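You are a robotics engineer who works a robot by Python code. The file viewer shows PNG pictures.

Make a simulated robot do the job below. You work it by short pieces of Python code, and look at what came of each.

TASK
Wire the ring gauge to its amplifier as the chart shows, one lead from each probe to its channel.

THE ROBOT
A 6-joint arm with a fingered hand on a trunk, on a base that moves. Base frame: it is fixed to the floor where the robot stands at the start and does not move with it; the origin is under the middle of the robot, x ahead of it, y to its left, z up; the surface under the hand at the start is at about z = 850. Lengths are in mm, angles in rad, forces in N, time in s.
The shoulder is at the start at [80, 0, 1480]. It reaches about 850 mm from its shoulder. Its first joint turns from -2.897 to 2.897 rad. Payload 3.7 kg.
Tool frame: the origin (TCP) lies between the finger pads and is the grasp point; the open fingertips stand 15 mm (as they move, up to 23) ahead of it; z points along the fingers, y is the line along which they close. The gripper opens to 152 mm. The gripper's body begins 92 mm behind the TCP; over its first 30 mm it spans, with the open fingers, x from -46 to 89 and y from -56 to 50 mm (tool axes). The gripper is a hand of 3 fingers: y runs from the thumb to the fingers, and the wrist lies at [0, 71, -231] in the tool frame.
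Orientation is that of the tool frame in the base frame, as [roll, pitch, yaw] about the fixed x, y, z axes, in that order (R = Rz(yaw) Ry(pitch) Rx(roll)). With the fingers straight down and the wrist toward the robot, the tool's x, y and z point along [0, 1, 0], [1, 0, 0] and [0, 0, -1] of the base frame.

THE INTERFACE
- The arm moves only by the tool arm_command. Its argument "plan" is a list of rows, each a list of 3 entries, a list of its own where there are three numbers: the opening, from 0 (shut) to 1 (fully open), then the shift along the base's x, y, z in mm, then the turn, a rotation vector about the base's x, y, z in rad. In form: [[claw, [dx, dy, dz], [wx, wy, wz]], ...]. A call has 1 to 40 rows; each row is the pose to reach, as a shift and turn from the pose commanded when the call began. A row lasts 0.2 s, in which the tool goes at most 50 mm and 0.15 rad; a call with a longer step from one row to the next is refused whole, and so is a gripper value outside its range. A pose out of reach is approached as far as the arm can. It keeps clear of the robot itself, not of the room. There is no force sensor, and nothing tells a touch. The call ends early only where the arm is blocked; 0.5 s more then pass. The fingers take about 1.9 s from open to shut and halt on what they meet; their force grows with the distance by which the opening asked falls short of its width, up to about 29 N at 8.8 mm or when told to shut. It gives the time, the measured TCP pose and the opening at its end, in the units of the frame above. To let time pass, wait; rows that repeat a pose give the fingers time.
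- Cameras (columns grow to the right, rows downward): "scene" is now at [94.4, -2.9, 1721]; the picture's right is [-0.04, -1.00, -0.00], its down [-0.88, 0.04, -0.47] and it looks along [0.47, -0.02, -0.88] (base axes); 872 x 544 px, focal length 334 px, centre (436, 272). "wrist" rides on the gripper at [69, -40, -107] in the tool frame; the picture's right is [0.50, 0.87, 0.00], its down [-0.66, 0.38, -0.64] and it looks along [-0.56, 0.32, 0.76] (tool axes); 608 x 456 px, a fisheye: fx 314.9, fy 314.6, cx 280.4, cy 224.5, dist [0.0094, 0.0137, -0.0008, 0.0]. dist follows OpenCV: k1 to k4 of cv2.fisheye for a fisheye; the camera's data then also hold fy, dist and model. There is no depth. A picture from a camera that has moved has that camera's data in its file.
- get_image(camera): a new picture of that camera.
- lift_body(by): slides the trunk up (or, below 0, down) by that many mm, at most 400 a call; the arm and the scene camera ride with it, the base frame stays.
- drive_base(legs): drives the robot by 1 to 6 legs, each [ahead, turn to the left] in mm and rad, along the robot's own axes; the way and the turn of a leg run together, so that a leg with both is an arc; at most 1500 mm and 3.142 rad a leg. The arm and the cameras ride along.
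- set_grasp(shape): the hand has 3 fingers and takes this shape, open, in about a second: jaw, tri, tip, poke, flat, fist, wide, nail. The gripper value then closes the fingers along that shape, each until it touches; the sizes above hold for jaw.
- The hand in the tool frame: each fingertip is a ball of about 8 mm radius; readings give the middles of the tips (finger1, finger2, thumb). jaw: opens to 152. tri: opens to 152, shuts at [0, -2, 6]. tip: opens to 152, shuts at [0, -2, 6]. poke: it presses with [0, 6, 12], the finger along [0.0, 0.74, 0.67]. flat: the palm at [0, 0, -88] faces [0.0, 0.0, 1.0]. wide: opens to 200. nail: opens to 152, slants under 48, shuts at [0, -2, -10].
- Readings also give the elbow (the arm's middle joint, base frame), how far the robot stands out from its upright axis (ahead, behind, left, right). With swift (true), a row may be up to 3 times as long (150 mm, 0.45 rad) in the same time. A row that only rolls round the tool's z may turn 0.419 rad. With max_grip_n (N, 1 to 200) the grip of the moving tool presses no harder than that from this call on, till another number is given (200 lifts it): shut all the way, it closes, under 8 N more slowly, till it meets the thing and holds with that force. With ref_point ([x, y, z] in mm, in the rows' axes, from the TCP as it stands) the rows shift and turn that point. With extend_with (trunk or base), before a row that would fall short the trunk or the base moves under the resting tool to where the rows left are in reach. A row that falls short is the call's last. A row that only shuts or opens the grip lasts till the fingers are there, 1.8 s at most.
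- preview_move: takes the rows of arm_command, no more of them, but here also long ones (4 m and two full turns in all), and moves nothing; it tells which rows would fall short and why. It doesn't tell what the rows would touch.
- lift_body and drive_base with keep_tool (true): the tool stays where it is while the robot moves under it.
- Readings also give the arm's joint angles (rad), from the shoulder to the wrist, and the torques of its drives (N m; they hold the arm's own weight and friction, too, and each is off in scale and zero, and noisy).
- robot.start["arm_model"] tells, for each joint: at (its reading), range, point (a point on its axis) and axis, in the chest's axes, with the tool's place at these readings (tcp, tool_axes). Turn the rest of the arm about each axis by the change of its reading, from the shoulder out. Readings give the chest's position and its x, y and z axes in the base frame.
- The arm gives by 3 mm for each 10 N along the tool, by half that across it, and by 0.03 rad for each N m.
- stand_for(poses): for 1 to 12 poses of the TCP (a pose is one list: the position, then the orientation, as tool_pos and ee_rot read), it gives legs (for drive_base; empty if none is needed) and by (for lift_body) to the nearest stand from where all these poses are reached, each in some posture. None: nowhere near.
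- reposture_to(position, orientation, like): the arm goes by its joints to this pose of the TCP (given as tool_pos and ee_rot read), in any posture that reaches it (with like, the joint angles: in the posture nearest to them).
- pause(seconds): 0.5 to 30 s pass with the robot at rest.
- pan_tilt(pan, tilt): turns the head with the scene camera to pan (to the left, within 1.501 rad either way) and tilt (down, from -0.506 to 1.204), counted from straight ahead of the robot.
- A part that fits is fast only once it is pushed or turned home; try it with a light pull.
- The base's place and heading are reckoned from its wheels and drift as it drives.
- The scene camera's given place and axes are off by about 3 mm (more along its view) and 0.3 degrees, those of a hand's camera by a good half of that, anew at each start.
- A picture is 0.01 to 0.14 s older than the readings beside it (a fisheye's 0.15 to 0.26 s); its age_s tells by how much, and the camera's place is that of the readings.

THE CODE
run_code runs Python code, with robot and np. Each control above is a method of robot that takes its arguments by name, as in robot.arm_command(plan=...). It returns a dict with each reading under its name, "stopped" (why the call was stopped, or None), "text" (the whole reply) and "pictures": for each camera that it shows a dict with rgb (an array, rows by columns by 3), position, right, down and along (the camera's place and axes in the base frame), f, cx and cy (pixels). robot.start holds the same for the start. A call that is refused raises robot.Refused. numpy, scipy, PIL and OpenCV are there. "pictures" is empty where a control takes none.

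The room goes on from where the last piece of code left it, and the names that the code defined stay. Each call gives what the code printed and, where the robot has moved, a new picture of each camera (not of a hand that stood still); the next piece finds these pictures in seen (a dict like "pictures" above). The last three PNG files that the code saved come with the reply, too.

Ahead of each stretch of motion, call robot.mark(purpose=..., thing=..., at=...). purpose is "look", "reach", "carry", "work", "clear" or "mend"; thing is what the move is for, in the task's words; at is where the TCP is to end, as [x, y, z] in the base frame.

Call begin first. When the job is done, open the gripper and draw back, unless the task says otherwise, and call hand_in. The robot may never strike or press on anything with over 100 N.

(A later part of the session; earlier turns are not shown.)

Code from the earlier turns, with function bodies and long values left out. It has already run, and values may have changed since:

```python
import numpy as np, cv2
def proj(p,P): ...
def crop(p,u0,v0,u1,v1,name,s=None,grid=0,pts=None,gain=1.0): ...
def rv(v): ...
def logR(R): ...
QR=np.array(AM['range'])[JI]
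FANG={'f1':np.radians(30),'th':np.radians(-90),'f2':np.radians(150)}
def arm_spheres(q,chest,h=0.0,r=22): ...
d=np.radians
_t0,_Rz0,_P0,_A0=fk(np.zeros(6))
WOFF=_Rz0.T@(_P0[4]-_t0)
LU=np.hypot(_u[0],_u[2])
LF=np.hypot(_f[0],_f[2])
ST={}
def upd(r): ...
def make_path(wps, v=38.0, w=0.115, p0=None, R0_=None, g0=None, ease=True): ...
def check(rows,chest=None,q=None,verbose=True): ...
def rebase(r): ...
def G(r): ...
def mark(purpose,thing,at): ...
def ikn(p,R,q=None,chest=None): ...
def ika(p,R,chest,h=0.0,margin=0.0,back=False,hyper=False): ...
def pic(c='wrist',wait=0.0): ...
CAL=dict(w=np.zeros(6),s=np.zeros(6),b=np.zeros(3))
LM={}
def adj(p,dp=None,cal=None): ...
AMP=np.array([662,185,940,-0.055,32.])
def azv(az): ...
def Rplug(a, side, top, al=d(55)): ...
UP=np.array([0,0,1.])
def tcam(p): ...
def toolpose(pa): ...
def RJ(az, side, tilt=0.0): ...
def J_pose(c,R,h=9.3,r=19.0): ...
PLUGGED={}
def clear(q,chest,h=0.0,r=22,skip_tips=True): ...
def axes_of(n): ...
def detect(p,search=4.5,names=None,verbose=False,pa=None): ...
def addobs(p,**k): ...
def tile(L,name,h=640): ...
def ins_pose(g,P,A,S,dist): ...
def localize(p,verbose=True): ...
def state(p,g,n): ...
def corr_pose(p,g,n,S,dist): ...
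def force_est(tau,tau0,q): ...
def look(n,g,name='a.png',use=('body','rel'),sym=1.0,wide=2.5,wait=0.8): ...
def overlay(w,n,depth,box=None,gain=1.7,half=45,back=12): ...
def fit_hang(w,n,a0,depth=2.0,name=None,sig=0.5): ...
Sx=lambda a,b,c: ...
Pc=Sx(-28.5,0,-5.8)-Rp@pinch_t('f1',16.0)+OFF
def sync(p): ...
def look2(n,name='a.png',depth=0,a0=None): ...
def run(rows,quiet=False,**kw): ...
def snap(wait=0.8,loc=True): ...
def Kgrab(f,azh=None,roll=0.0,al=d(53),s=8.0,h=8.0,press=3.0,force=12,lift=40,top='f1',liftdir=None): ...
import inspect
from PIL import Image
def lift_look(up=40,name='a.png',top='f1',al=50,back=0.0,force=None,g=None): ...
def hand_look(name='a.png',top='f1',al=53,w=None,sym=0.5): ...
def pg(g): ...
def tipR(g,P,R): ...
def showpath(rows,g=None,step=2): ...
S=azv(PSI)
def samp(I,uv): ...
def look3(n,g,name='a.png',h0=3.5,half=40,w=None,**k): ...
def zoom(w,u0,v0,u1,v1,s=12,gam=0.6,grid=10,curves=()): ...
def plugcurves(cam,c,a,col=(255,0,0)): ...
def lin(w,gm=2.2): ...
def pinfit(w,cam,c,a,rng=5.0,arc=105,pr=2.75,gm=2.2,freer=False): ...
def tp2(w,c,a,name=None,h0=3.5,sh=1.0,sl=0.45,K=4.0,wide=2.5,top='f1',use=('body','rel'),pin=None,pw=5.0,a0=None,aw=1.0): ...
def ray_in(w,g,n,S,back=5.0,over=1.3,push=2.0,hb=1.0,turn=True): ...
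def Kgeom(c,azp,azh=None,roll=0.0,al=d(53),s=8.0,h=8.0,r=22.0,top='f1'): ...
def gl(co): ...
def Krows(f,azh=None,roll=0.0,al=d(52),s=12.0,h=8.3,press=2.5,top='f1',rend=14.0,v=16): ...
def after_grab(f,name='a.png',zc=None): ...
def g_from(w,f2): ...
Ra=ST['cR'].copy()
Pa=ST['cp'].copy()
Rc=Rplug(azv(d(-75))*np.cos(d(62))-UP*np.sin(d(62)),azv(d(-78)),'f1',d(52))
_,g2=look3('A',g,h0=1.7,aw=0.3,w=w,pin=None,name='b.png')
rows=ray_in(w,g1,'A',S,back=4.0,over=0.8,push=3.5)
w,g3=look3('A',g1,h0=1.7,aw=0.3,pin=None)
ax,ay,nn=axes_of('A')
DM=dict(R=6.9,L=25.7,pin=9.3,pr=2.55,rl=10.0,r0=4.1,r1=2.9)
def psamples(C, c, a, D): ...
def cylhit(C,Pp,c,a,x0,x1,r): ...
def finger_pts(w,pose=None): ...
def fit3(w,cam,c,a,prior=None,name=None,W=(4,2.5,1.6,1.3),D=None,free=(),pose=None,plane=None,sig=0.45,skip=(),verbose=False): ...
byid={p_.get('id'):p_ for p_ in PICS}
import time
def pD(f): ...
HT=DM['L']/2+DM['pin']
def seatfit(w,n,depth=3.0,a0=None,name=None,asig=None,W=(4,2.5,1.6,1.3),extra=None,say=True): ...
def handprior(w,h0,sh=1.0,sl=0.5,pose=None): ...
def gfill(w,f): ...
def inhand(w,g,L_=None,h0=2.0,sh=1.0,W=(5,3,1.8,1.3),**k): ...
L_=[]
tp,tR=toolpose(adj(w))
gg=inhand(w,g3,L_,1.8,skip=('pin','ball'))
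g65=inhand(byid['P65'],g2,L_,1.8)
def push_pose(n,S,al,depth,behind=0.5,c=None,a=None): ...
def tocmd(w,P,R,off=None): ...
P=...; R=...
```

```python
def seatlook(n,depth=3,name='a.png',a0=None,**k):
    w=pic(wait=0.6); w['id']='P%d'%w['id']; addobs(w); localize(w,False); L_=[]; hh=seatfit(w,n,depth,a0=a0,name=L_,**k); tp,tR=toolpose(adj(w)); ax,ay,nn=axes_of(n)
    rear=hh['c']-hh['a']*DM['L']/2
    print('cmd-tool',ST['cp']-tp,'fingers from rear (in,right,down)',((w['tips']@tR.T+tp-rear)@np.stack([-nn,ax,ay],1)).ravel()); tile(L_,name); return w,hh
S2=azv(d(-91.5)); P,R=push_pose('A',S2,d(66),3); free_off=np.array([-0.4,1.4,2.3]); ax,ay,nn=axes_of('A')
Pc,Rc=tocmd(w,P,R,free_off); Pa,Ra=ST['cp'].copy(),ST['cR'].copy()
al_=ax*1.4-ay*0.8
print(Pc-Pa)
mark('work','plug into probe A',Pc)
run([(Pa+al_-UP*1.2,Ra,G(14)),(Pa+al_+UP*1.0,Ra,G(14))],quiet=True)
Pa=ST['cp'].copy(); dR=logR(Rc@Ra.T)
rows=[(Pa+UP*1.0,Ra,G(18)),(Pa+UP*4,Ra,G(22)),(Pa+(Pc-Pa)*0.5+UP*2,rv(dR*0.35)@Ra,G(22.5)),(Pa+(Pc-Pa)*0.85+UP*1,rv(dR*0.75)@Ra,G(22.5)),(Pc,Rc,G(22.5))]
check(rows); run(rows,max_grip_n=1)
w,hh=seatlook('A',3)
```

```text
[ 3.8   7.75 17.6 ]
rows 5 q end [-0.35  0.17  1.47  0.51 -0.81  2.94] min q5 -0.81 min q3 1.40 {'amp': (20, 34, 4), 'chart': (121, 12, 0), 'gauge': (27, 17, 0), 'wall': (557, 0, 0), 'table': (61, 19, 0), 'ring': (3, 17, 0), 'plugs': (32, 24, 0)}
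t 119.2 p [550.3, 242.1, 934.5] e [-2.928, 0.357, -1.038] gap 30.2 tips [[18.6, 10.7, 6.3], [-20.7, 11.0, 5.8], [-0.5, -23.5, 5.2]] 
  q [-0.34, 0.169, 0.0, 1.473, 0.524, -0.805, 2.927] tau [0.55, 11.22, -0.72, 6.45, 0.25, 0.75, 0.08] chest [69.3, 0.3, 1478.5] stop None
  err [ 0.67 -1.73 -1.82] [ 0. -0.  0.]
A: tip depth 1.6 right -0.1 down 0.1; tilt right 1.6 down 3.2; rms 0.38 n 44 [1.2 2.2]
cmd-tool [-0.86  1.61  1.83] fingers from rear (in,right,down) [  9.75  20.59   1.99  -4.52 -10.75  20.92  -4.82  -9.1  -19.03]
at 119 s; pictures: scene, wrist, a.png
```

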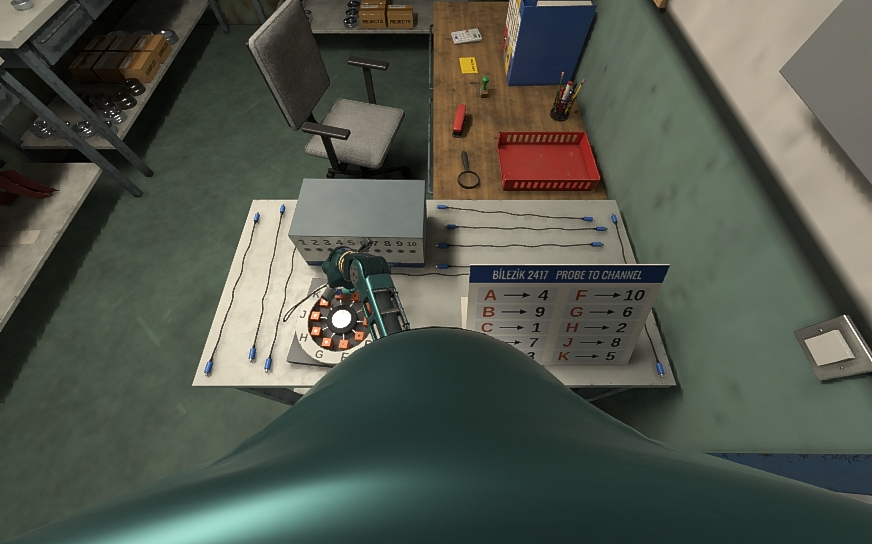

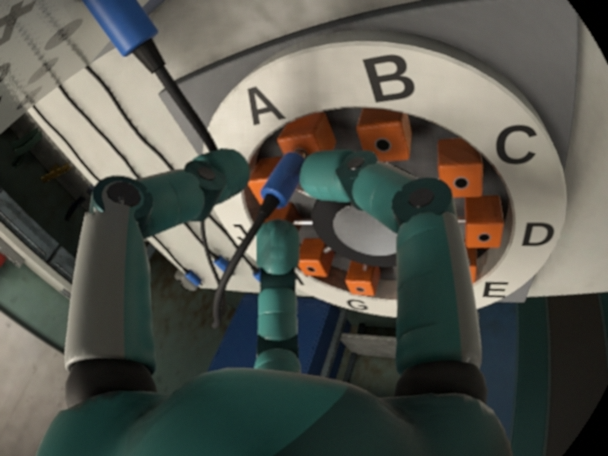

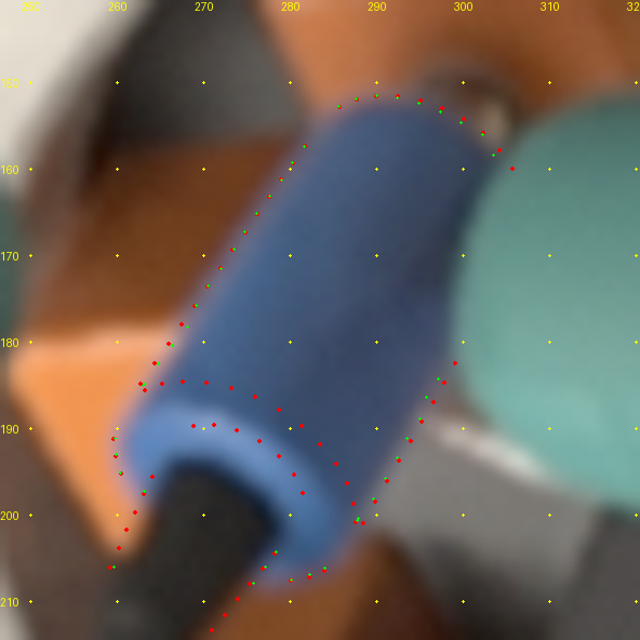

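```python
def score(f): return f['n']*(1-min(0.9,f['rms'])*0.6)
def seatfit2(w,n,depths=(3.0,),name=None,tl=8.0,**k):
    ax,ay,nn=axes_of(n); pa=adj(w); r=LM[n]-np.asarray(pa['position']); r-=nn*(r@nn); r/=np.linalg.norm(r); l=np.cross(nn,r); out=[]
    for dp in depths:
        for t1,t2 in ((0,0),(1,0),(-1,0),(0,1),(0,-1),(-2,0),(2,0)):
            a0=-nn+r*np.tan(d(tl*t1))+l*np.tan(d(tl*t2)); a0/=np.linalg.norm(a0)
            f=seatfit(w,n,dp,a0=a0,say=False,W=(4,2.5,1.5),**k); out.append((score(f),f))
            if (t1,t2)==(-1,0) and max(o[0] for o in out)>55: break
    f=max(out,key=lambda o:o[0])[1]
    return seatfit(w,n,f['depth'],a0=f['a'],name=name,W=(2,1.4),**k)
def seatlook(n,depths=(3,),name='a.png',w=None,**k):
    if w is None: w=pic(wait=0.6); w['id']='P%d'%w['id']; addobs(w); localize(w,False)
    L_=[]; hh=seatfit2(w,n,depths,name=L_,**k); tp,tR=toolpose(adj(w)); ax,ay,nn=axes_of(n)
    rear=hh['c']-hh['a']*DM['L']/2
    print('cmd-tool',ST['cp']-tp,'rear off',((rear-LM[n])@np.stack([ax,ay],1)),'fingers from rear (in,right,down)',((w['tips']@tR.T+tp-rear)@np.stack([-nn,ax,ay],1)).ravel()); tile(L_,name); return w,hh
t0=time.time(); w,hh=seatlook('A',w=w); print(time.time()-t0)
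```

```text
A: tip depth 3.1 right 0.1 down -0.1; tilt right 7.0 down -0.7; rms 0.39 n 61 [0.8 1.1]
cmd-tool [-0.86  1.61  1.83] rear off [-4.15  0.3 ] fingers from rear (in,right,down) [  8.09  23.65  -0.18  -6.19  -7.7   18.76  -6.48  -6.05 -21.19]
1.618177890777588
at 119 s; pictures: a.png
```

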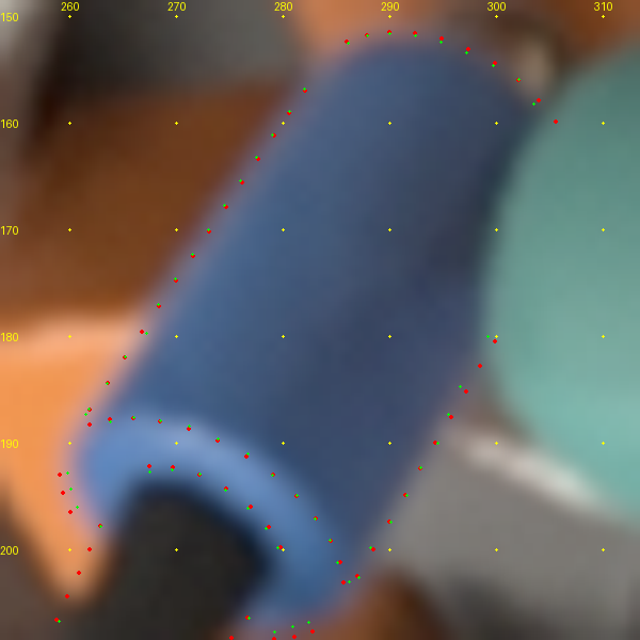

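```python
def push_home(w,hh,n,S,extra=12.5,behind=0.0,drift=1.0,force=29):
    ax,ay,nn=axes_of(n); A=-nn; tp,tR=toolpose(adj(w)); Rc=ST['cR']; off=ST['cp']-tp; cen=tR@np.array([0,0,5.5])
    rear=hh['c']-hh['a']*DM['L']/2; axis=LM[n]+A*((rear-LM[n])@A)
    P1=0.7*rear+0.3*axis-A*behind-cen+off; P2=axis-A*behind-cen+off; tot=DM['pin']-hh['depth']+extra
    rows=[(0.3*ST['cp']+0.7*P1,Rc,G(19)),(P1,Rc,G(15)),(P1,Rc,G(8))]
    rows+=[(P2+A*tot*k-S*drift*k,Rc,G(8)) for k in (0.1,0.32,0.58,0.82,1.0)]
    tau0=ST['r']['joint torques']; check(rows); run(rows,max_grip_n=force)
    print('force',force_est(ST['r']['joint torques'],tau0,ST['q'])); return P2
mark('work','plug into probe A, home',ST['cp']-UP*20)
P2=push_home(w,hh,'A',S2)
w,hh=seatlook('A',depths=(9.5,6,3))
```

```text
rows 8 q end [-0.35  0.18  1.39  0.55 -0.74  2.89] min q5 -0.80 min q3 1.39 {'amp': (19, 34, 4), 'chart': (155, 11, 6), 'gauge': (29, 17, 7), 'wall': (557, 0, 0), 'table': (72, 19, 7), 'ring': (5, 17, 7), 'plugs': (28, 24, 7)}
t 121.8 p [551.1, 242.5, 927.6] e [-2.907, 0.359, -1.035] gap 11.0 tips [[11.1, 5.5, 6.0], [-10.3, 5.7, 4.6], [0.2, -10.8, 5.2]] 
  q [-0.339, 0.176, 0.0, 1.417, 0.564, -0.752, 2.882] tau [-0.09, 1.6, -0.78, -2.41, -1.87, -0.77, -0.67] chest [66.6, -2.1, 1478.6] stop None
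  err [ 1.9  -2.54 11.56] [ 0.01 -0.02 -0.  ]
force [  3.66   3.89 -26.89]
too few edges 9
too few edges 10
too few edges 11
too few edges 10
too few edges 11
too few edges 10
A: tip depth 9.1 right 0.1 down -0.0; tilt right 2.7 down 1.6; rms 0.36 n 29 [1.  1.5]
cmd-tool [ -2.21   3.16 -11.93] rear off [-1.56 -0.99] fingers from rear (in,right,down) [  4.94  13.1   -0.96  -3.9   -3.42   9.49  -3.21  -2.27 -10.03]
at 122 s; pictures: scene, wrist, a.png
```

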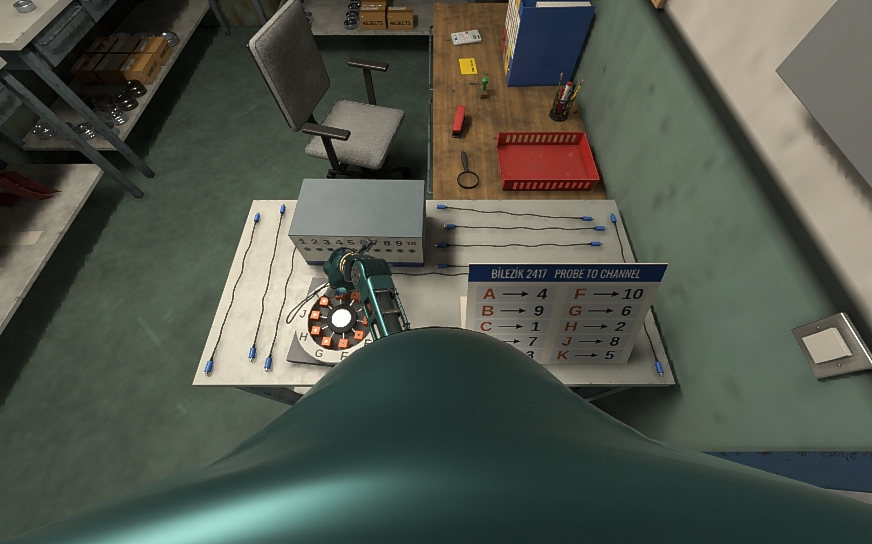

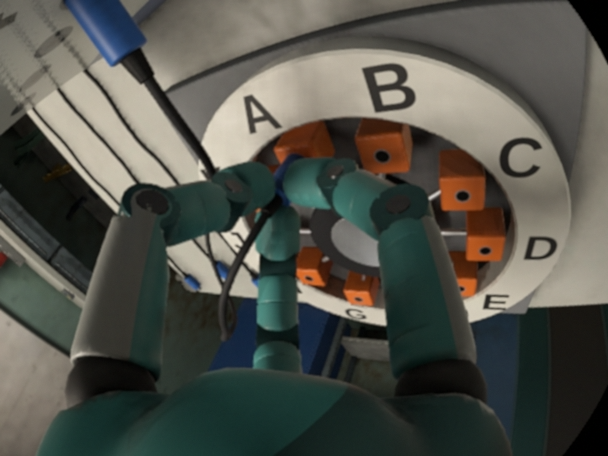

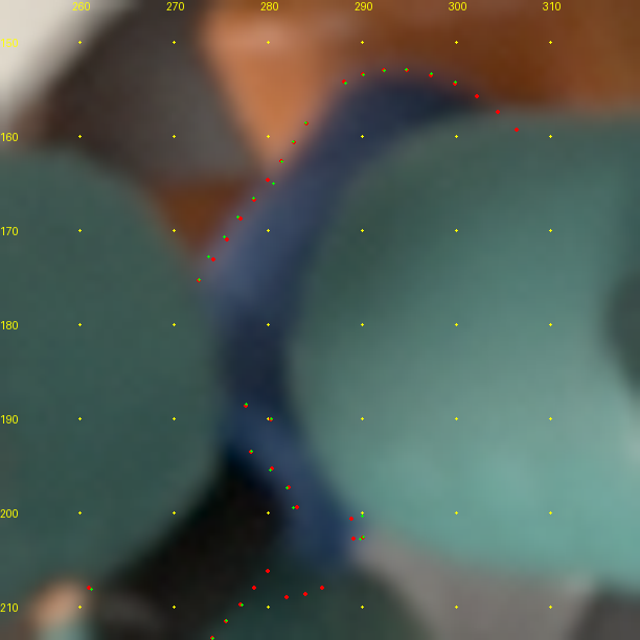

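```python
PLUGGED['A']=(LM['A'].copy(),UP.copy()); print(PLUGGED); print(QR)
CHT=np.array([70.5,0.5,1479.])
def feas(P,R,chest=CHT,r=22,mq=0.04,cm=6,ign=('table',)):
    o=[]
    for q in ika(P,R,chest,margin=mq):
        if q[2]<0.35: continue
        c_=clear(q,chest,r=r); m=min(v[0] for k,v in c_.items() if k not in ign)
        if m>=cm and abs(q[4])>0.25: o.append((q,m))
    return o
def Kpose_(x,y,az,al=52): return Kgeom(np.array([x,y,856.8]),d(az),None,0,d(al),12.0)
print('K map: az list per spot (q6 in brackets at ends)')
for y in (560,500,440,390,60,20,-20):
    for x in (380,450,520,590):
        o=[]
        for az in range(-180,180,10):
            s_=[v for v in feas(*Kpose_(x,y,az)) if abs(v[0][3])<2.2]
            if s_: o.append((az,round(s_[0][0][5],1)))
        print(x,y,' '.join('%d(%.1f)'%v if i==0 or i==len(o)-1 or o[i-1][0]!=v[0]-10 or o[i+1][0]!=v[0]+10 or abs(o[i+1][1]-v[1])>3 else '.' for i,v in enumerate(o)))
```

```text
{'s4': (array([660.3 , 233.98, 944.11]), array([-1.  ,  0.06, -0.  ])), 'A': (array([550.09, 244.66, 896.24]), array([0., 0., 1.]))}
[[-2.86  2.86]
 [-1.15  2.16]
 [ 0.03  2.57]
 [-2.86  2.86]
 [-2.01  0.96]
 [-3.    3.  ]]
K map: az list per spot (q6 in brackets at ends)
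380 560 
450 560 
520 560 
590 560 
380 500 20(1.8) . . . . 70(0.0)
450 500 30(0.8) . 50(0.2)
520 500 
590 500 
380 440 0(2.6) . . 30(1.2) 80(-0.1) 90(-0.3)
450 440 0(2.4) . 20(1.3) 50(0.3) 60(0.1)
520 440 10(1.3) . . 40(0.3)
590 440 
380 390 -10(2.8)
450 390 
520 390 
590 390 
380 60 -10(1.0) . . . . . . 60(-0.7) 130(-1.6) . . . 170(-1.9)
450 60 0(0.4) . . . . 50(-0.5)
520 60 10(0.2) 20(0.0)
590 60 
380 20 -180(-2.1) . . . . . . . . -90(-2.9) -50(2.9) . . . . . . . . . 50(-0.8)
450 20 -130(-2.5) -60(2.8) . . . . . . . . 30(-0.3)
520 20 -110(-2.7) -50(2.3) . . . . . 10(0.1)
590 20 -60(2.5) -50(2.2) -20(0.9) -10(0.6)
380 -20 -160(-2.4) . . . . . -100(-2.9) -60(2.9) . . . . . . 10(-0.4)
450 -20 -140(-2.5) . . -110(-2.9) -70(2.9) . . . . . . 0(0.0)
520 -20 -110(-2.8) -80(2.9) . . . . . . . 0(0.2)
590 -20 -60(2.4) . . . -20(0.7)
at 122 s; pictures: none, as the robot has not moved
```

```python
PLG={'L7':((648,-44,88),(630,-513,-92)),'L6':((721,-47,88),(706,-518,-92)),'L5':((791,-77,88),(762,-546,-92)),'L4':((871,-51,85),(803,-516,-95)),'L8':((633,181,88),(612,-291,-92)),'L10':((329,-578,177),(800,-601,-3)),'L1':((380,566,177),(853,544,-3)),'L2':((410,462,180),(883,468,0)),'L3':((380,417,180),(860,420,0))}
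def feas2(P,R,r=22,zs=(1479,1420,1360,1300,1240,1180,1120),cm=0,x0=70.5):
    o=[]
    for z in zs:
        for q in ika(P,R,np.array([x0,0.5,z]),margin=0.03):
            if q[2]<0.25: continue
            c_=clear(q,np.array([x0,0.5,z]),r=r); m=min((v[0],k,v[1]) for k,v in c_.items() if not(k=='table' and v[1]>16 and v[0]>-3))
            o.append((m,z,q))
    return max(o,key=lambda v:v[0][0]) if o else None
for k,v in PLG.items():
    for x,y,az in v:
        for top in ('f1','th'):
            for al in (42,52):
                b=feas2(*Kgeom(np.array([x,y,856.8]),d(az),None,0,d(al),12.0,top=top))
                if b and b[0][0]>-25: print(k,(x,y,az),top,al,b)
```

```text
L8 (612, -291, -92) th 42 ((-10, 'chart', 8), 1180, array([ 0.18,  0.61,  1.38, -1.38, -1.5 , -2.01]))
L8 (612, -291, -92) th 52 ((1, 'chart', 6), 1180, array([ 0.14,  0.57,  1.3 , -1.57, -1.46, -1.87]))
at 122 s; pictures: none, as the robot has not moved
```

```python
def Jbest(x,y,az,sides=(1,-1),tilts=(0,),pitches=(0,),zs=(1479,1420,1360,1300,1240,1180,1120),r=26,top=3,x0=70.5):
    o=[]
    for sd in sides:
        for tl in tilts:
            for pt in pitches:
                R=rv(np.cross(UP,azv(d(az)))*d(pt))@RJ(d(az),sd,d(tl)); P=J_pose([x,y,856.8],R)
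                for z in zs:
                    b=feas2(P,R,r=r,zs=(z,),x0=x0)
                    if b: o.append((b[0],sd,tl,pt,z,b[2]))
    o.sort(key=lambda v:(-min(v[0][0],25)+abs(v[2])*0.2+abs(v[3])*0.5+(1479-v[4])*0.01)); return o[:top]
for k,v in PLG.items():
    for x,y,az in v:
        for b in Jbest(x,y,az,tilts=(-20,-10,0,10,20),top=2): print(k,(x,y,az),b)
print('backward K')
for y in (90,60,30,0):
    for x in (340,370,400,430,460):
        o=[]
        for az in range(100,200,10):
            s_=feas(*Kpose_(x,y,az),cm=3)
            if s_: o.append('%d(%d)'%(az,s_[0][1]))
        print(x,y,' '.join(o))
print(feas(*Kpose_(380,60,140)))
```

```text
L7 (648, -44, 88) ((4, 'chart', 13), 1, 20, 0, 1479, array([ 0.11,  0.19,  1.16,  0.22, -0.32,  2.89]))
L7 (648, -44, 88) ((-3, 'amp', 19), -1, 20, 0, 1420, array([ 0.09,  0.64,  0.86, -0.02, -1.85, -0.06]))
L6 (721, -47, 88) ((-3, 'amp', 29), 1, 10, 0, 1479, array([ 0.1 ,  0.7 ,  0.36,  0.25, -0.19,  2.86]))
L6 (721, -47, 88) ((-3, 'amp', 29), 1, 20, 0, 1479, array([ 0.1 ,  0.5 ,  0.66,  0.46, -0.13,  2.65]))
L5 (791, -77, 88) ((-3, 'chart', 9), 1, 10, 0, 1360, array([ 0.14,  0.84,  0.56,  0.16, -0.54,  2.94]))
L5 (791, -77, 88) ((-9, 'chart', 10), 1, 20, 0, 1360, array([ 0.15,  0.65,  0.86,  0.21, -0.48,  2.9 ]))
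L8 (633, 181, 88) ((-11, 'amp', 29), -1, 10, 0, 1360, array([-0.33,  0.91,  0.52,  0.19, -1.92,  0.39]))
L8 (633, 181, 88) ((-15, 'ring', 24), -1, 20, 0, 1420, array([-0.37,  0.73,  0.69,  0.14, -1.73,  0.4 ]))
L8 (612, -291, -92) ((-12, 'chart', 11), -1, 10, 0, 1420, array([ 0.6 ,  0.85,  0.42,  0.36, -0.84,  2.4 ]))
L8 (612, -291, -92) ((-11, 'chart', 9), 1, -10, 0, 1300, array([ 0.53,  1.09,  0.36, -0.26, -1.91, -0.53]))
L10 (329, -578, 177) ((0, 'wall', 24), -1, -20, 0, 1420, array([ 1.16,  0.6 ,  0.73, -0.91, -0.51, -2.05]))
L10 (329, -578, 177) ((0, 'wall', 24), -1, -20, 0, 1360, array([ 1.16,  0.53,  1.08, -0.63, -0.72, -2.4 ]))
L1 (380, 566, 177) ((163, 'gauge', 19), 1, 0, 0, 1360, array([-1.14,  0.89,  0.53,  0.34, -0.78,  2.6 ]))
L1 (380, 566, 177) ((163, 'gauge', 19), 1, 0, 0, 1300, array([-1.14,  0.83,  0.87,  0.28, -1.06,  2.71]))
L2 (410, 462, 180) ((65, 'gauge', 28), 1, 0, 0, 1479, array([-0.98,  0.67,  0.48,  0.64, -0.65,  2.13]))
L2 (410, 462, 180) ((65, 'gauge', 28), 1, 0, 0, 1420, array([-0.98,  0.54,  0.97,  0.45, -0.96,  2.39]))
L3 (380, 417, 180) ((24, 'gauge', 18), 1, 0, 0, 1479, array([-0.98,  0.38,  1.02,  0.5 , -0.85,  2.32]))
L3 (380, 417, 180) ((24, 'gauge', 18), 1, 0, 0, 1420, array([-0.98,  0.34,  1.31,  0.42, -1.08,  2.46]))
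backward K
340 90 150(8)
370 90 140(15) 150(4)
400 90 120(19) 130(16) 140(11)
430 90 110(8) 120(14)
460 90 
340 60 150(38) 160(27) 170(18) 180(10) 190(3)
370 60 130(19) 140(32) 150(32) 160(23) 170(13) 180(5)
400 60 130(22) 140(25)
430 60 
460 60 
340 30 150(19) 160(18) 170(22) 180(27) 190(32)
370 30 140(10) 150(4) 160(9) 170(14) 180(24) 190(28)
400 30 190(24)
430 30 
460 30 
340 0 160(3) 190(6)
370 0 190(8)
400 0 180(10) 190(25)
430 0 
460 0 
[(array([-0.01,  0.41,  0.74, -0.17, -1.89, -1.66]), 28)]
at 122 s; pictures: none, as the robot has not moved
```

```python
print(LU,LF,_P0[1],WOFF)
q=ikn(ST['cp'],ST['cR']); S_=arm_spheres(q,ST['chest'],0.0,24)
print([int(v) for v in S_[:,3]])
for i in range(12,len(S_)): print(i,np.round(ST['cR'].T@(S_[i,:3]-ST['cp'])),S_[i,3],end='; ')
print()
def feas3(P,R,ch,r=23):
    o=[]
    for q in ika(P,R,ch,margin=0.03):
        if q[2]<0.25: continue
        c_=clear(q,ch,r=r); arm=min((v[0],k,v[1]) for k,v in c_.items() if not(k=='table' and v[1]>16 and v[0]>-3)); o.append((arm,q))
    return max(o,key=lambda v:v[0][0]) if o else None
def Jsearch(x,y,az,by,bx=70.5,sides=(1,-1),tilts=(0,10,20),pitches=(0,5),shifts=(0,6),yaws=(0,),zs=range(1479,1050,-40)):
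    o=[]
    for sd in sides:
      for tl in tilts:
        for pt in pitches:
          for yw in yaws:
            R=rv(-np.cross(UP,azv(d(az)))*d(pt))@RJ(d(az+yw),sd,d(tl))
            for sh in shifts:
                P=J_pose(np.array([x,y,856.8])-azv(d(az))*sh,R)
                for z in zs:
                    b=feas3(P,R,np.array([bx,by,z]))
                    if b: o.append((b[0],sd,tl,pt,yw,sh,z,b[1]))
    o.sort(key=lambda v:(-min(v[0][0],25)+abs(v[2])*0.1+abs(v[3])*0.3+(1479-v[6])*0.005)); return o
t0=time.time()
for k in ('L7','L6','L5','L4'):
    for by in (0,60,120,180):
        o=Jsearch(*PLG[k][0],by); print(k,by,o[0] if o else None)
print(time.time()-t0)
```

```text
343.058209285237 264.0439888445022 [80.09  0.2   0.1 ] [  -0.04   70.71 -230.54]
[58, 58, 58, 58, 58, 58, 58, 48, 48, 48, 48, 48, 48, 48, 45, 45, 45, 8, 9, 12, 12, 14, 8, 9, 12, 12, 14, 8, 9, 12, 12, 14, 50, 48, 21, 22]
12 [ -11.  112. -242.] 48.0; 13 [  -2.   70. -230.] 48.0; 14 [  -2.   70. -230.] 45.0; 15 [  -2.   48. -203.] 45.0; 16 [  -2.   26. -176.] 45.0; 17 [19. 12.  7.] 8.5; 18 [29. 18. -6.] 9.5; 19 [ 46.  28. -40.] 12.0; 20 [ 38.  23. -64.] 12.0; 21 [ 31.  19. -88.] 14.0; 22 [ -2. -24.   7.] 8.5; 23 [ -2. -36.  -6.] 9.5; 24 [ -2. -55. -40.] 12.0; 25 [ -2. -47. -64.] 12.0; 26 [ -2. -38. -88.] 14.0; 27 [-23.  12.   7.] 8.5; 28 [-33.  18.  -6.] 9.5; 29 [-50.  28. -40.] 12.0; 30 [-42.  24. -64.] 12.0; 31 [-35.  19. -88.] 14.0; 32 [  -2.   -0. -114.] 50.0; 33 [  -2.    8. -144.] 48.0; 34 [  69.  -41. -106.] 21.0; 35 [  58.  -35. -129.] 22.0; 
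L7 0 ((6, 'chart', 10), -1, 20, 5, 0, 6, 1439, array([ 0.15,  0.68,  0.7 ,  0.04, -1.74, -0.13]))
L7 60 ((14, 'amp', 32), 1, 0, 0, 0, 6, 1319, array([ 0.25,  0.45,  1.51,  0.14, -1.28,  2.94]))
L7 120 ((14, 'amp', 32), 1, 0, 0, 0, 6, 1479, array([ 0.38,  0.59,  0.65,  0.39, -0.61,  2.55]))
L7 180 ((18, 'amp', 32), 1, 0, 5, 0, 0, 1119, array([ 0.52,  0.87,  1.53,  0.38, -1.77,  2.88]))
L6 0 ((7, 'amp', 29), 1, 0, 5, 0, 6, 1439, array([ 0.14,  0.81,  0.37,  0.28, -0.51,  2.86]))
L6 60 ((8, 'amp', 29), 1, 0, 5, 0, 6, 1399, array([ 0.26,  0.75,  0.65, -2.83,  0.75, -0.35]))
L6 120 ((8, 'amp', 29), 1, 0, 5, 0, 6, 1359, array([ 0.37,  0.81,  0.69, -2.78,  0.88, -0.44]))
L6 180 ((7, 'amp', 29), 1, 0, 5, 0, 6, 1319, array([ 0.47,  0.93,  0.59,  0.42, -0.94,  2.59]))
L5 0 ((-4, 'chart', 9), 1, 10, 0, 0, 0, 1359, array([ 0.14,  0.84,  0.57,  0.15, -0.55,  2.94]))
L5 60 ((18, 'chart', 8), 1, 0, 0, 0, 0, 1239, array([ 0.23,  1.08,  0.58,  0.15, -0.97,  2.9 ]))
L5 120 ((29, 'amp', 29), 1, 0, 0, 0, 6, 1159, array([ 0.34,  1.26,  0.47,  0.22, -1.07,  2.8 ]))
L5 180 ((29, 'amp', 29), 1, 10, 0, 0, 6, 1239, array([ 0.46,  1.16,  0.33,  0.49, -0.73,  2.48]))
L4 0 None
L4 60 ((-1, 'amp', 29), 1, 20, 5, 0, 6, 1239, array([ 0.21,  1.14,  0.3 ,  0.37, -0.43,  2.82]))
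L4 120 ((-1, 'amp', 29), 1, 20, 5, 0, 6, 1159, array([ 0.31,  1.21,  0.45,  0.39, -0.67,  2.8 ]))
L4 180 None
1.3468844890594482
at 122 s; pictures: none, as the robot has not moved
```

```python
for by in (0,85):
    o=Jsearch(*PLG['L10'][0],by,tilts=(-30,-25,-20,20,25),pitches=(0,),shifts=(0,)); print('L10',by); [print('   ',v) for v in o[:2]]
for by in (60,85,110):
    o=Jsearch(*PLG['L4'][0],by,tilts=(15,20,25),pitches=(0,5,10),shifts=(0,6,10),sides=(1,),zs=range(1300,1050,-20)); print('L4',by,o[0] if o else None)
def azmap(x,y,ch,cm=4,al=52,z=856.8):
    o=[]
    for az in range(-180,180,10):
        s_=[v for v in feas(*Kgeom(np.array([x,y,z]),d(az),None,0,d(al),12.0),chest=ch,cm=cm) if abs(v[0][3])<2.2]
        if s_: o.append(az)
    r_=[]
    for a_ in o:
        if r_ and r_[-1][1]==a_-10: r_[-1][1]=a_
        else: r_.append([a_,a_])
    return ' '.join('%d..%d'%tuple(v) for v in r_)
for z in (1479,1380):
    ch=np.array([70.5,85,z]); print('trunk',z)
    for y in (560,500,440,60,20,-20):
        print('  y',y,' | '.join('x%d: %s'%(x,azmap(x,y,ch)) for x in (380,450,520,590)))
ch=np.array([70.5,85,1479.])
for n in 'BCDEFGHJK':
    o=[]
    for psi in range(-180,180,15):
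        P,R=ins_pose(g65,LM[n],-UP,azv(d(psi)),-3); P2_,R2_=push_pose(n,azv(d(psi)),d(64),9.5)
        a_=[v for v in feas(P,R,ch,r=14,cm=2) if abs(v[0][3])<2.2]; b_=[v for v in feas(P2_,R2_,ch,r=14,cm=2) if abs(v[0][3])<2.2]
        if a_ and b_ and abs(a_[0][0][5]-b_[0][0][5])<2: o.append('%d(%.1f)'%(psi,a_[0][0][5]))
    print(n,' '.join(o))
```

```text
L10 0
    ((7, 'wall', 24), -1, -25, 0, 0, 0, 1439, array([ 1.14,  0.59,  0.6 , -1.34, -0.45, -1.61]))
    ((7, 'wall', 24), -1, -25, 0, 0, 0, 1399, array([ 1.14,  0.51,  0.93, -0.93, -0.55, -2.07]))
L10 85
    ((7, 'wall', 24), -1, -25, 0, 0, 0, 1319, array([ 1.21,  0.82,  0.64, -0.84, -0.51, -2.19]))
    ((7, 'wall', 24), -1, -25, 0, 0, 0, 1279, array([ 1.21,  0.78,  0.86, -0.64, -0.65, -2.42]))
L4 60 ((7, 'amp', 29), 1, 15, 10, 0, 10, 1140, array([ 0.24,  1.28,  0.41,  0.33, -0.77,  2.95]))
L4 85 ((6, 'amp', 29), 1, 20, 10, 0, 10, 1200, array([ 0.29,  1.18,  0.36,  0.5 , -0.56,  2.76]))
L4 110 ((6, 'amp', 29), 1, 20, 10, 0, 10, 1160, array([ 0.33,  1.24,  0.38,  0.5 , -0.65,  2.76]))
trunk 1479
  y 560 x380: 10..80 | x450: 10..60 | x520:  | x590: 
  y 500 x380: -20..100 | x450: -10..80 | x520: 0..50 | x590: 
  y 440 x380: -40..-40 -20..40 70..110 | x450: -20..70 | x520: -20..50 | x590: 0..40
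  y 60 x380: -180..-180 -10..40 130..170 | x450: 0..50 | x520: 10..20 | x590: 
  y 20 x380: -180..-110 -70..30 170..170 | x450: -150..-130 -70..30 | x520: -120..-110 -50..10 | x590: -60..-50 -30..0
  y -20 x380: -160..-120 -80..10 | x450: -150..-120 -90..0 | x520: -120..-120 -90..0 | x590: -60..-20
trunk 1380
  y 560 x380: -20..110 | x450: -20..90 | x520: -10..70 | x590: 0..50
  y 500 x380: -30..120 | x450: -30..110 | x520: -30..90 | x590: -20..60
  y 440 x380: -70..-60 -30..40 70..90 | x450: -40..70 | x520: -40..50 | x590: -40..70
  y 60 x380: -10..10 | x450: 0..20 | x520: 10..20 | x590: 
  y 20 x380: -160..-140 -90..0 | x450: -180..-140 -70..10 | x520: -50..10 | x590: -60..-50 -30..0
  y -20 x380: -160..-150 -110..-10 | x450: -180..-150 -110..0 150..160 | x520: -110..0 | x590: -60..-20
B -180(-0.9) -165(-1.1) -150(-1.4) -135(-2.5) -105(2.4) -90(2.2) 150(-0.6) 165(-0.8)
C -180(-0.9) -165(-1.1) -150(-1.4) -105(2.4) -90(2.2) -75(2.1) -60(1.9) 150(-0.6) 165(-0.8)
D -180(-0.9) -165(-1.0) -150(-1.3) -105(2.3) -90(2.2) -75(2.1) -60(1.9) -45(1.8) 150(-0.6) 165(-0.7)
E -180(-0.8) -165(-0.9) -150(-1.0) -105(2.3) -90(2.2) -75(2.1) -60(2.0) -45(1.9) -30(1.7) 165(-0.7)
F -180(-0.7) -165(-0.8) -150(-0.9) -135(-1.2) -105(2.3) -90(2.2) -75(2.2) -60(2.1) -45(2.0) -30(1.8) -15(1.6)
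G -180(-0.7) -165(-0.8) -150(-0.9) -135(-1.1) -90(2.3) -75(2.2) -60(2.1) -45(2.0) -30(1.8) -15(1.6)
H -180(-0.7) -165(-0.8) -150(-1.0) -135(-1.2) -120(-2.1) -90(2.4) -75(2.3) -60(2.1) -45(2.0) -30(1.8) 165(-0.6)
J -180(-0.8) -165(-0.9) -150(-1.0) -135(-1.3) -120(-2.4) -90(2.4) -75(2.2) -60(2.1) 165(-0.6)
K -180(-0.8) -165(-1.0) -150(-1.1) -135(-1.5) -120(-2.9) -90(2.4) 150(-0.4) 165(-0.6)
at 122 s; pictures: none, as the robot has not moved
```

```python
def release_rows(n,S,unload=11.0,back=38,r=24):
    A=-axes_of(n)[2]; Pa,Ra=ST['cp'].copy(),ST['cR'].copy(); z=Ra[:,2]; P1=Pa-A*unload+S*1.0
    return [(Pa+(P1-Pa)*0.55,Ra,G(8)),(P1,Ra,G(13)),(P1-A*2,Ra,G(20)),(P1-A*6-z*3,Ra,G(r)),(P1-A*8-z*back*0.5,Ra,G(r)),(P1-A*8-z*back,Ra,G(r))]
rows=release_rows('A',S2); check(rows)
mark('clear','plug in probe A',rows[-1][0])
run(rows,max_grip_n=4)
w,hh=seatlook('A',depths=(9.5,6))
s=robot.get_image(camera='scene')['pictures']['scene']; zoom(s,180,190,460,400,s=5,gam=0.9,grid=20).save('b.png')
```

```text
rows 6 q end [-0.31  0.17  1.61  0.49 -0.94  2.98] min q5 -0.94 min q3 1.40 {'amp': (19, 34, 0), 'chart': (150, 12, 5), 'gauge': (35, 17, 0), 'wall': (555, 0, 0), 'table': (78, 19, 0), 'ring': (11, 17, 0), 'plugs': (-10, 17, 0)}
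t 123.5 p [551.3, 226.8, 969.3] e [-2.925, 0.359, -1.038] gap 31.6 tips [[20.7, 11.7, 6.6], [-21.2, 11.7, 5.2], [0.0, -24.1, 5.7]] 
  q [-0.298, 0.155, 0.0, 1.616, 0.508, -0.937, 2.962] tau [0.53, 12.04, -0.62, 5.95, 0.37, 0.72, 0.08] chest [72.1, -0.1, 1478.1] stop None
  err [ 2.43 -2.04 -0.56] [ 0.01 -0.    0.  ]
A: tip depth 10.0 right 0.0 down -0.1; tilt right 2.3 down -0.1; rms 0.27 n 70 [0.8 0.9]
cmd-tool [-1.77  2.87  1.48] rear off [-1.39  0.02] fingers from rear (in,right,down) [-31.32  39.21  -0.23 -47.2    5.96  19.77 -46.51   7.36 -21.81]
at 123 s; pictures: scene, wrist, a.png, b.png
```

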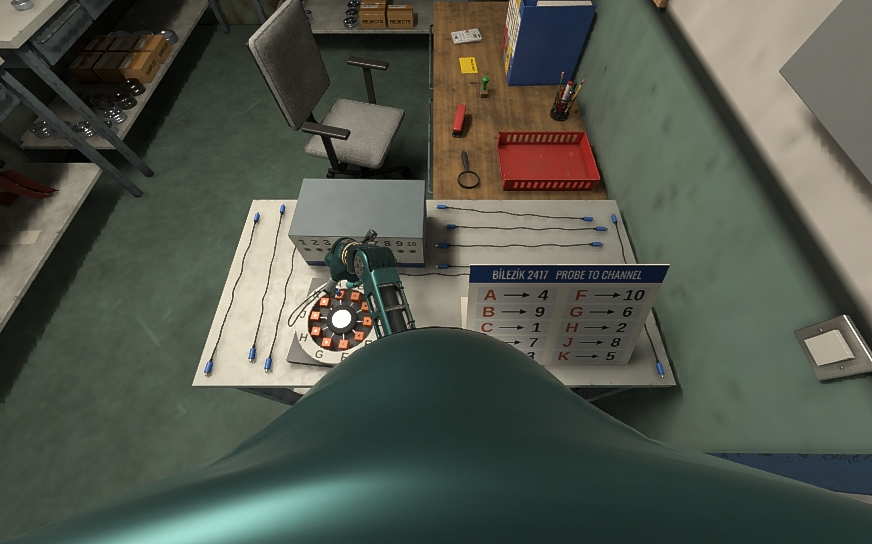

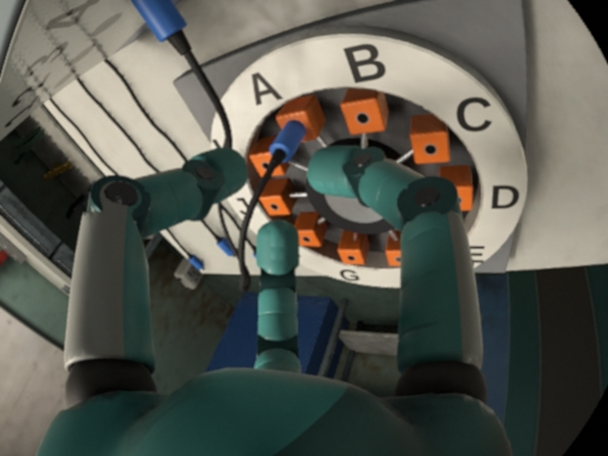

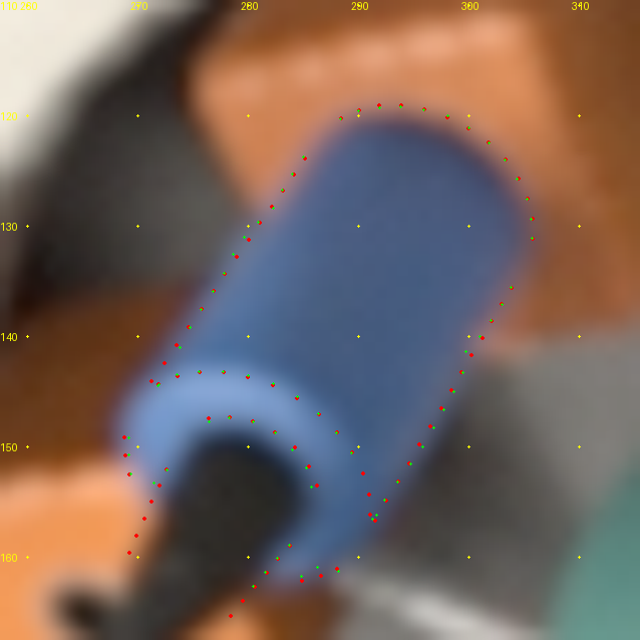

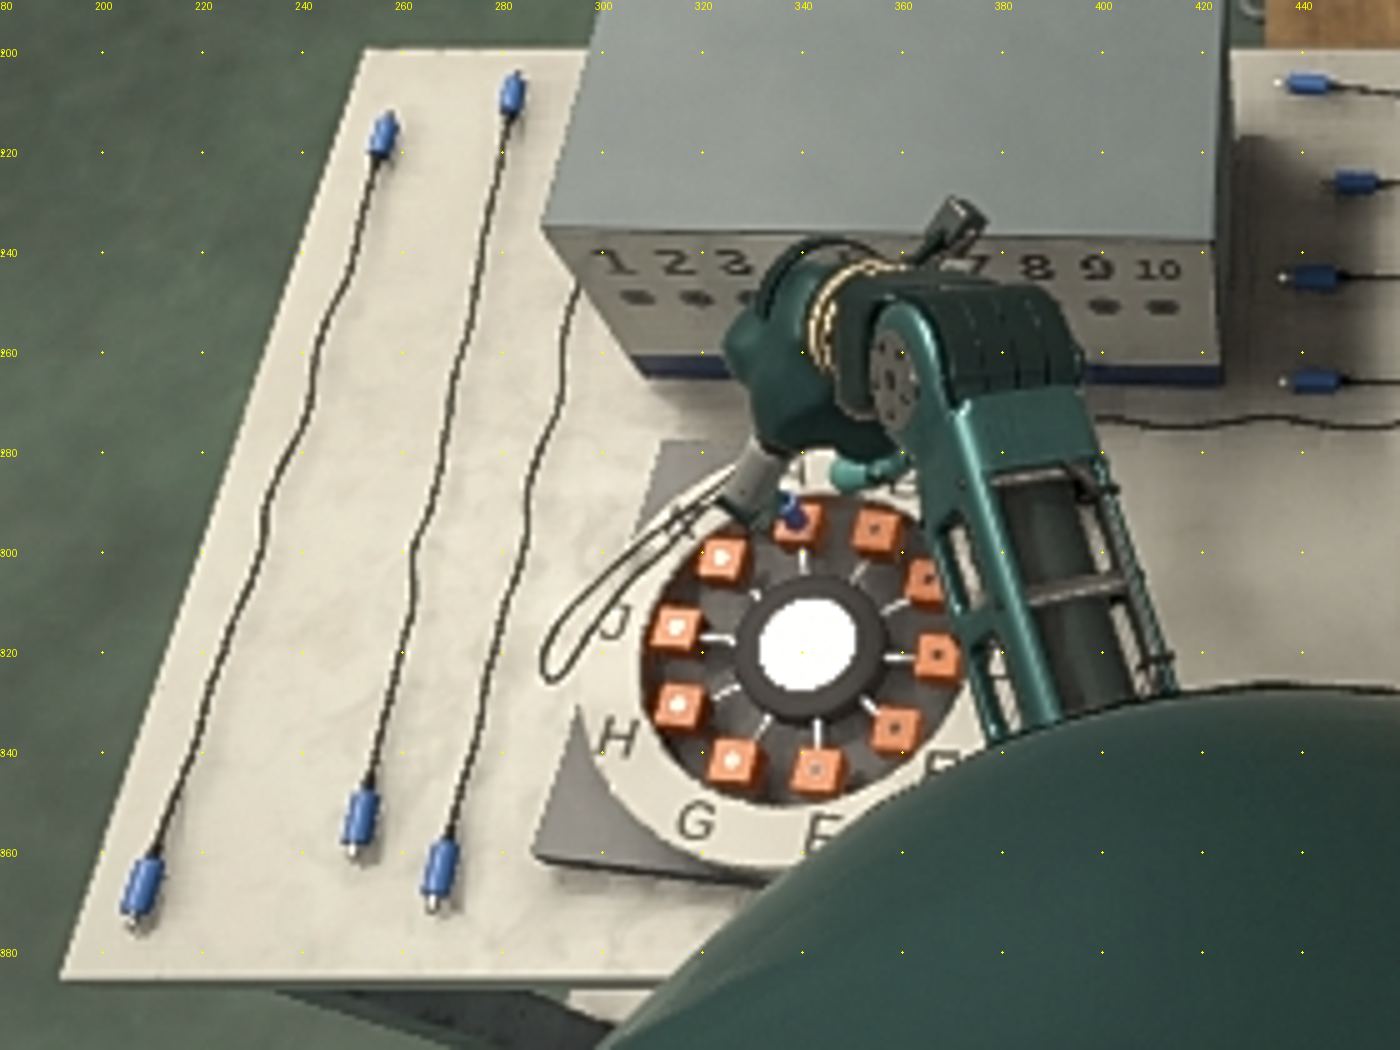

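```python
from scipy.spatial.transform import Rotation as Rot
def pose6(P,R): return [float(v) for v in P]+[float(v) for v in Rot.from_matrix(R).as_euler('xyz')]
Rj=RJ(d(90),1,0)
for ps in ([(50,-300,1000),(50,300,1000),(200,0,1000)],[(-100,-300,1000),(-100,300,1000),(50,0,1000)],[(-200,-250,1000),(-200,350,1000),(-50,50,1000)],[(-900,0,1000)],[(-1300,50,1000)]):
    try:
        r=robot.stand_for(poses=[pose6(p_,Rj) for p_ in ps]); print(ps,r['text'][:300].replace('\n',' | '))
    except Exception as e: print(ps,e)
print(robot.start['text'])
```

```text
[(50, -300, 1000), (50, 300, 1000), (200, 0, 1000)] legs: [[0.0, -0.321], [-237.2, 0.0], [0.0, 0.321]] | by: 0.0
[(-100, -300, 1000), (-100, 300, 1000), (50, 0, 1000)] legs: [[0.0, 0.197], [-382.4, 0.0], [0.0, -0.197]] | by: 0.0
[(-200, -250, 1000), (-200, 350, 1000), (-50, 50, 1000)] legs: [[-450.0, 0.0]] | by: 0.0
[(-900, 0, 1000)] legs: None | by: None
[(-1300, 50, 1000)] legs: None | by: None
clock: 0.0
tool_pos: [448.8, -399.8, 1135.9]
ee_rot: [-3.141, -0.001, 1.572]
finger_gap: 151.8
shape: jaw
fingertips: [[72.9, 42.1, 6.4], [-72.8, 41.6, 6.5], [-0.5, -83.8, 6.5]]
joint angles: [0.737, 1.365, 0.0, 0.04, -0.478, -1.923, -0.784]
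joint torques: [0.5, 21.26, -0.7, 4.71, -0.55, -0.26, 0.05]
elbow: [333.3, -228.8, 1443.0]
trunk travel left (down, up): [-840.0, 0.0]
robot x, y, heading: [-1.5, -0.7, -0.003]
stands out: [582.0, 268.0, 304.0, 484.0]
chest position: [-0.6, -0.9, 1480.3]
chest axes: [[1.0, 0.0, 0.0001], [0.0, 1.0, 0.0001], [-0.0001, -0.0001, 1.0]]
head pan, tilt: [-0.042, 1.079]
at 123 s; pictures: scene, wrist
```

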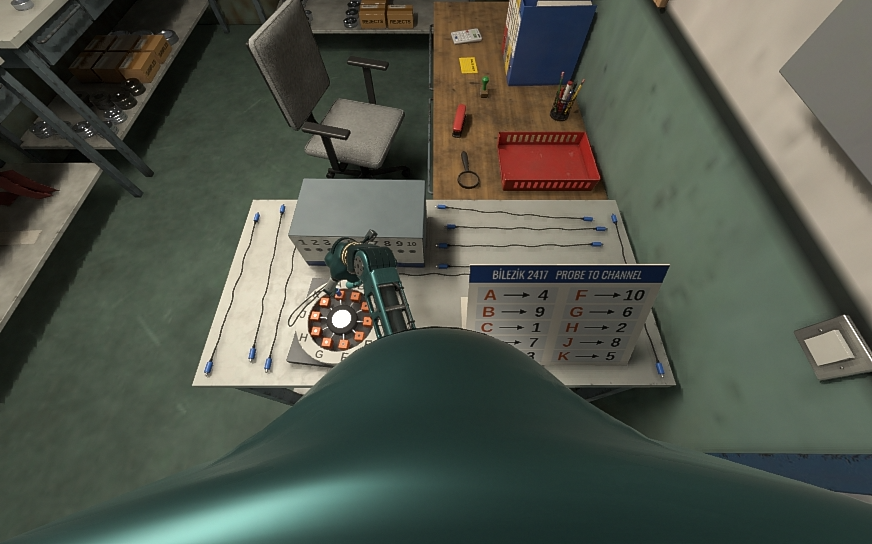

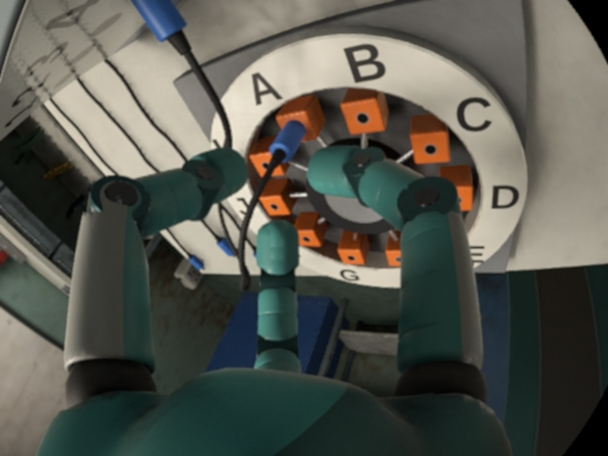

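```python
sync(w)
Rj=RJ(d(178),1,0); Pj=np.array([385,325,1070.])
wps=[(ST['cp']+np.array([-8,-22,70.]),rv(logR(Rj@ST['cR'].T)*0.12)@ST['cR'],G(25)),(np.array([470,255,1075.]),rv(logR(Rj@ST['cR'].T)*0.6)@ST['cR'],G(27)),(Pj,Rj,G(27))]
rows=make_path(wps,w=0.13); ok=check(rows); showpath(rows)
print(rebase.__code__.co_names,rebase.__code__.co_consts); print(CAL); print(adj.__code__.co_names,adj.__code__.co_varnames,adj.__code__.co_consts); print(AMP); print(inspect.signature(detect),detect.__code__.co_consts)
```

```text
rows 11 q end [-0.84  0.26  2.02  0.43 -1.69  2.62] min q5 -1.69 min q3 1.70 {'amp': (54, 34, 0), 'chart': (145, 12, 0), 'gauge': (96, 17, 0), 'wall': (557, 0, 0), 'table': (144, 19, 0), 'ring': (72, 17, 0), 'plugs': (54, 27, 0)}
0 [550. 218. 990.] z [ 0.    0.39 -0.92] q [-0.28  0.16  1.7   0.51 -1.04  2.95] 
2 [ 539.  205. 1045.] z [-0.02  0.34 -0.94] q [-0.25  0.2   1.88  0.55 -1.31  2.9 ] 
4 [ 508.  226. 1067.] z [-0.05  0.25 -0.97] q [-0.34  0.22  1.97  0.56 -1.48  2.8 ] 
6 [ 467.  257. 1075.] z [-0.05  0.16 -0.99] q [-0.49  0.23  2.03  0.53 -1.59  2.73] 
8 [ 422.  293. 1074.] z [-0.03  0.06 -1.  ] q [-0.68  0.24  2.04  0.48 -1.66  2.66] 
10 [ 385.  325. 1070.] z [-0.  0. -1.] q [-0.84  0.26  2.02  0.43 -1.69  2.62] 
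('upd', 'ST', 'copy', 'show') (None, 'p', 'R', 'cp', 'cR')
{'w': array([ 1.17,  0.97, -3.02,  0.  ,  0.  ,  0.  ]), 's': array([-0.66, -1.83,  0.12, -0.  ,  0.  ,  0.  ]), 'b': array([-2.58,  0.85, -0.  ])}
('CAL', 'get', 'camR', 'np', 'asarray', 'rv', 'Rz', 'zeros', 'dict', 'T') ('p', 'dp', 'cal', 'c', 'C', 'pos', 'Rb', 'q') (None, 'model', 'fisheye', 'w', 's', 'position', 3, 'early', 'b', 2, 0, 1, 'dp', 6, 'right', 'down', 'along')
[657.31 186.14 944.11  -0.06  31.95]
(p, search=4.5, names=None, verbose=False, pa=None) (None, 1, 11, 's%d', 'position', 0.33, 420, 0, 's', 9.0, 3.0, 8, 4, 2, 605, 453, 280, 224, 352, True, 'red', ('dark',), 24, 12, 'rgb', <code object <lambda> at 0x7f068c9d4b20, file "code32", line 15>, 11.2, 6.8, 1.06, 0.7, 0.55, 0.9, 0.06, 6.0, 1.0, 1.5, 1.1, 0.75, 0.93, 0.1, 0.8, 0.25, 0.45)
at 123 s; pictures: none, as the robot has not moved
```

```python
mark('reach','near plug of the next lead, left of the gauge',[380,417,900])
run(rows,quiet=True)
s_old=pic('scene',wait=0.3); w_old=snap(); print(w_old['dp'] if 'dp' in w_old else None)
r=robot.drive_base(legs=[[-180,-0.5],[0,1.0],[177,-0.5]]); rebase(r); print(r['text'])
s_new=pic('scene',wait=0.6); w=pic(); w['id']='P%d'%w['id']; pa=adj(w)
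Image.fromarray(s_new['rgb']).resize((1744,1088),Image.LANCZOS).save('b.png')
crop(w,0,0,608,456,'a.png',s=2,pts=proj(pa,[LM[k] for k in LM]))
```

```text
[ 0.12 -0.23  0.26 -0.   -0.    0.  ]
t 132.4 p [384.9, 402.5, 1069.5] e [3.14, -0.001, -0.061] gap 37.8 tips [[22.9, 12.8, 6.1], [-24.2, 13.9, 6.5], [-1.1, -26.5, 5.6]] 
  q [-0.84, 0.26, 0.0, 2.018, 0.426, -1.695, 2.627] tau [0.66, 11.98, -0.73, 5.05, 0.19, 0.63, 0.06] chest [66.3, 83.9, 1478.5] stop None
clock: 132.4
tool_pos: [384.9, 402.5, 1069.5]
ee_rot: [3.14, -0.001, -0.061]
finger_gap: 37.8
shape: jaw
fingertips: [[22.9, 12.8, 6.1], [-24.2, 13.9, 6.5], [-1.1, -26.5, 5.6]]
joint angles: [-0.84, 0.26, 0.0, 2.018, 0.426, -1.695, 2.627]
joint torques: [0.66, 11.98, -0.73, 5.05, 0.19, 0.63, 0.06]
elbow: [229.7, 170.8, 1158.6]
trunk travel left (down, up): [-839.0, 1.0]
robot x, y, heading: [65.1, 84.0, -0.024]
stands out: [410.0, 268.0, 396.0, 304.0]
chest position: [66.3, 83.9, 1478.5]
chest axes: [[0.9997, -0.0233, -0.0012], [0.0233, 0.9997, 0.0003], [0.0012, -0.0003, 1.0]]
head pan, tilt: [-0.042, 1.079]
at 132 s; pictures: scene, wrist, b.png, a.png
```

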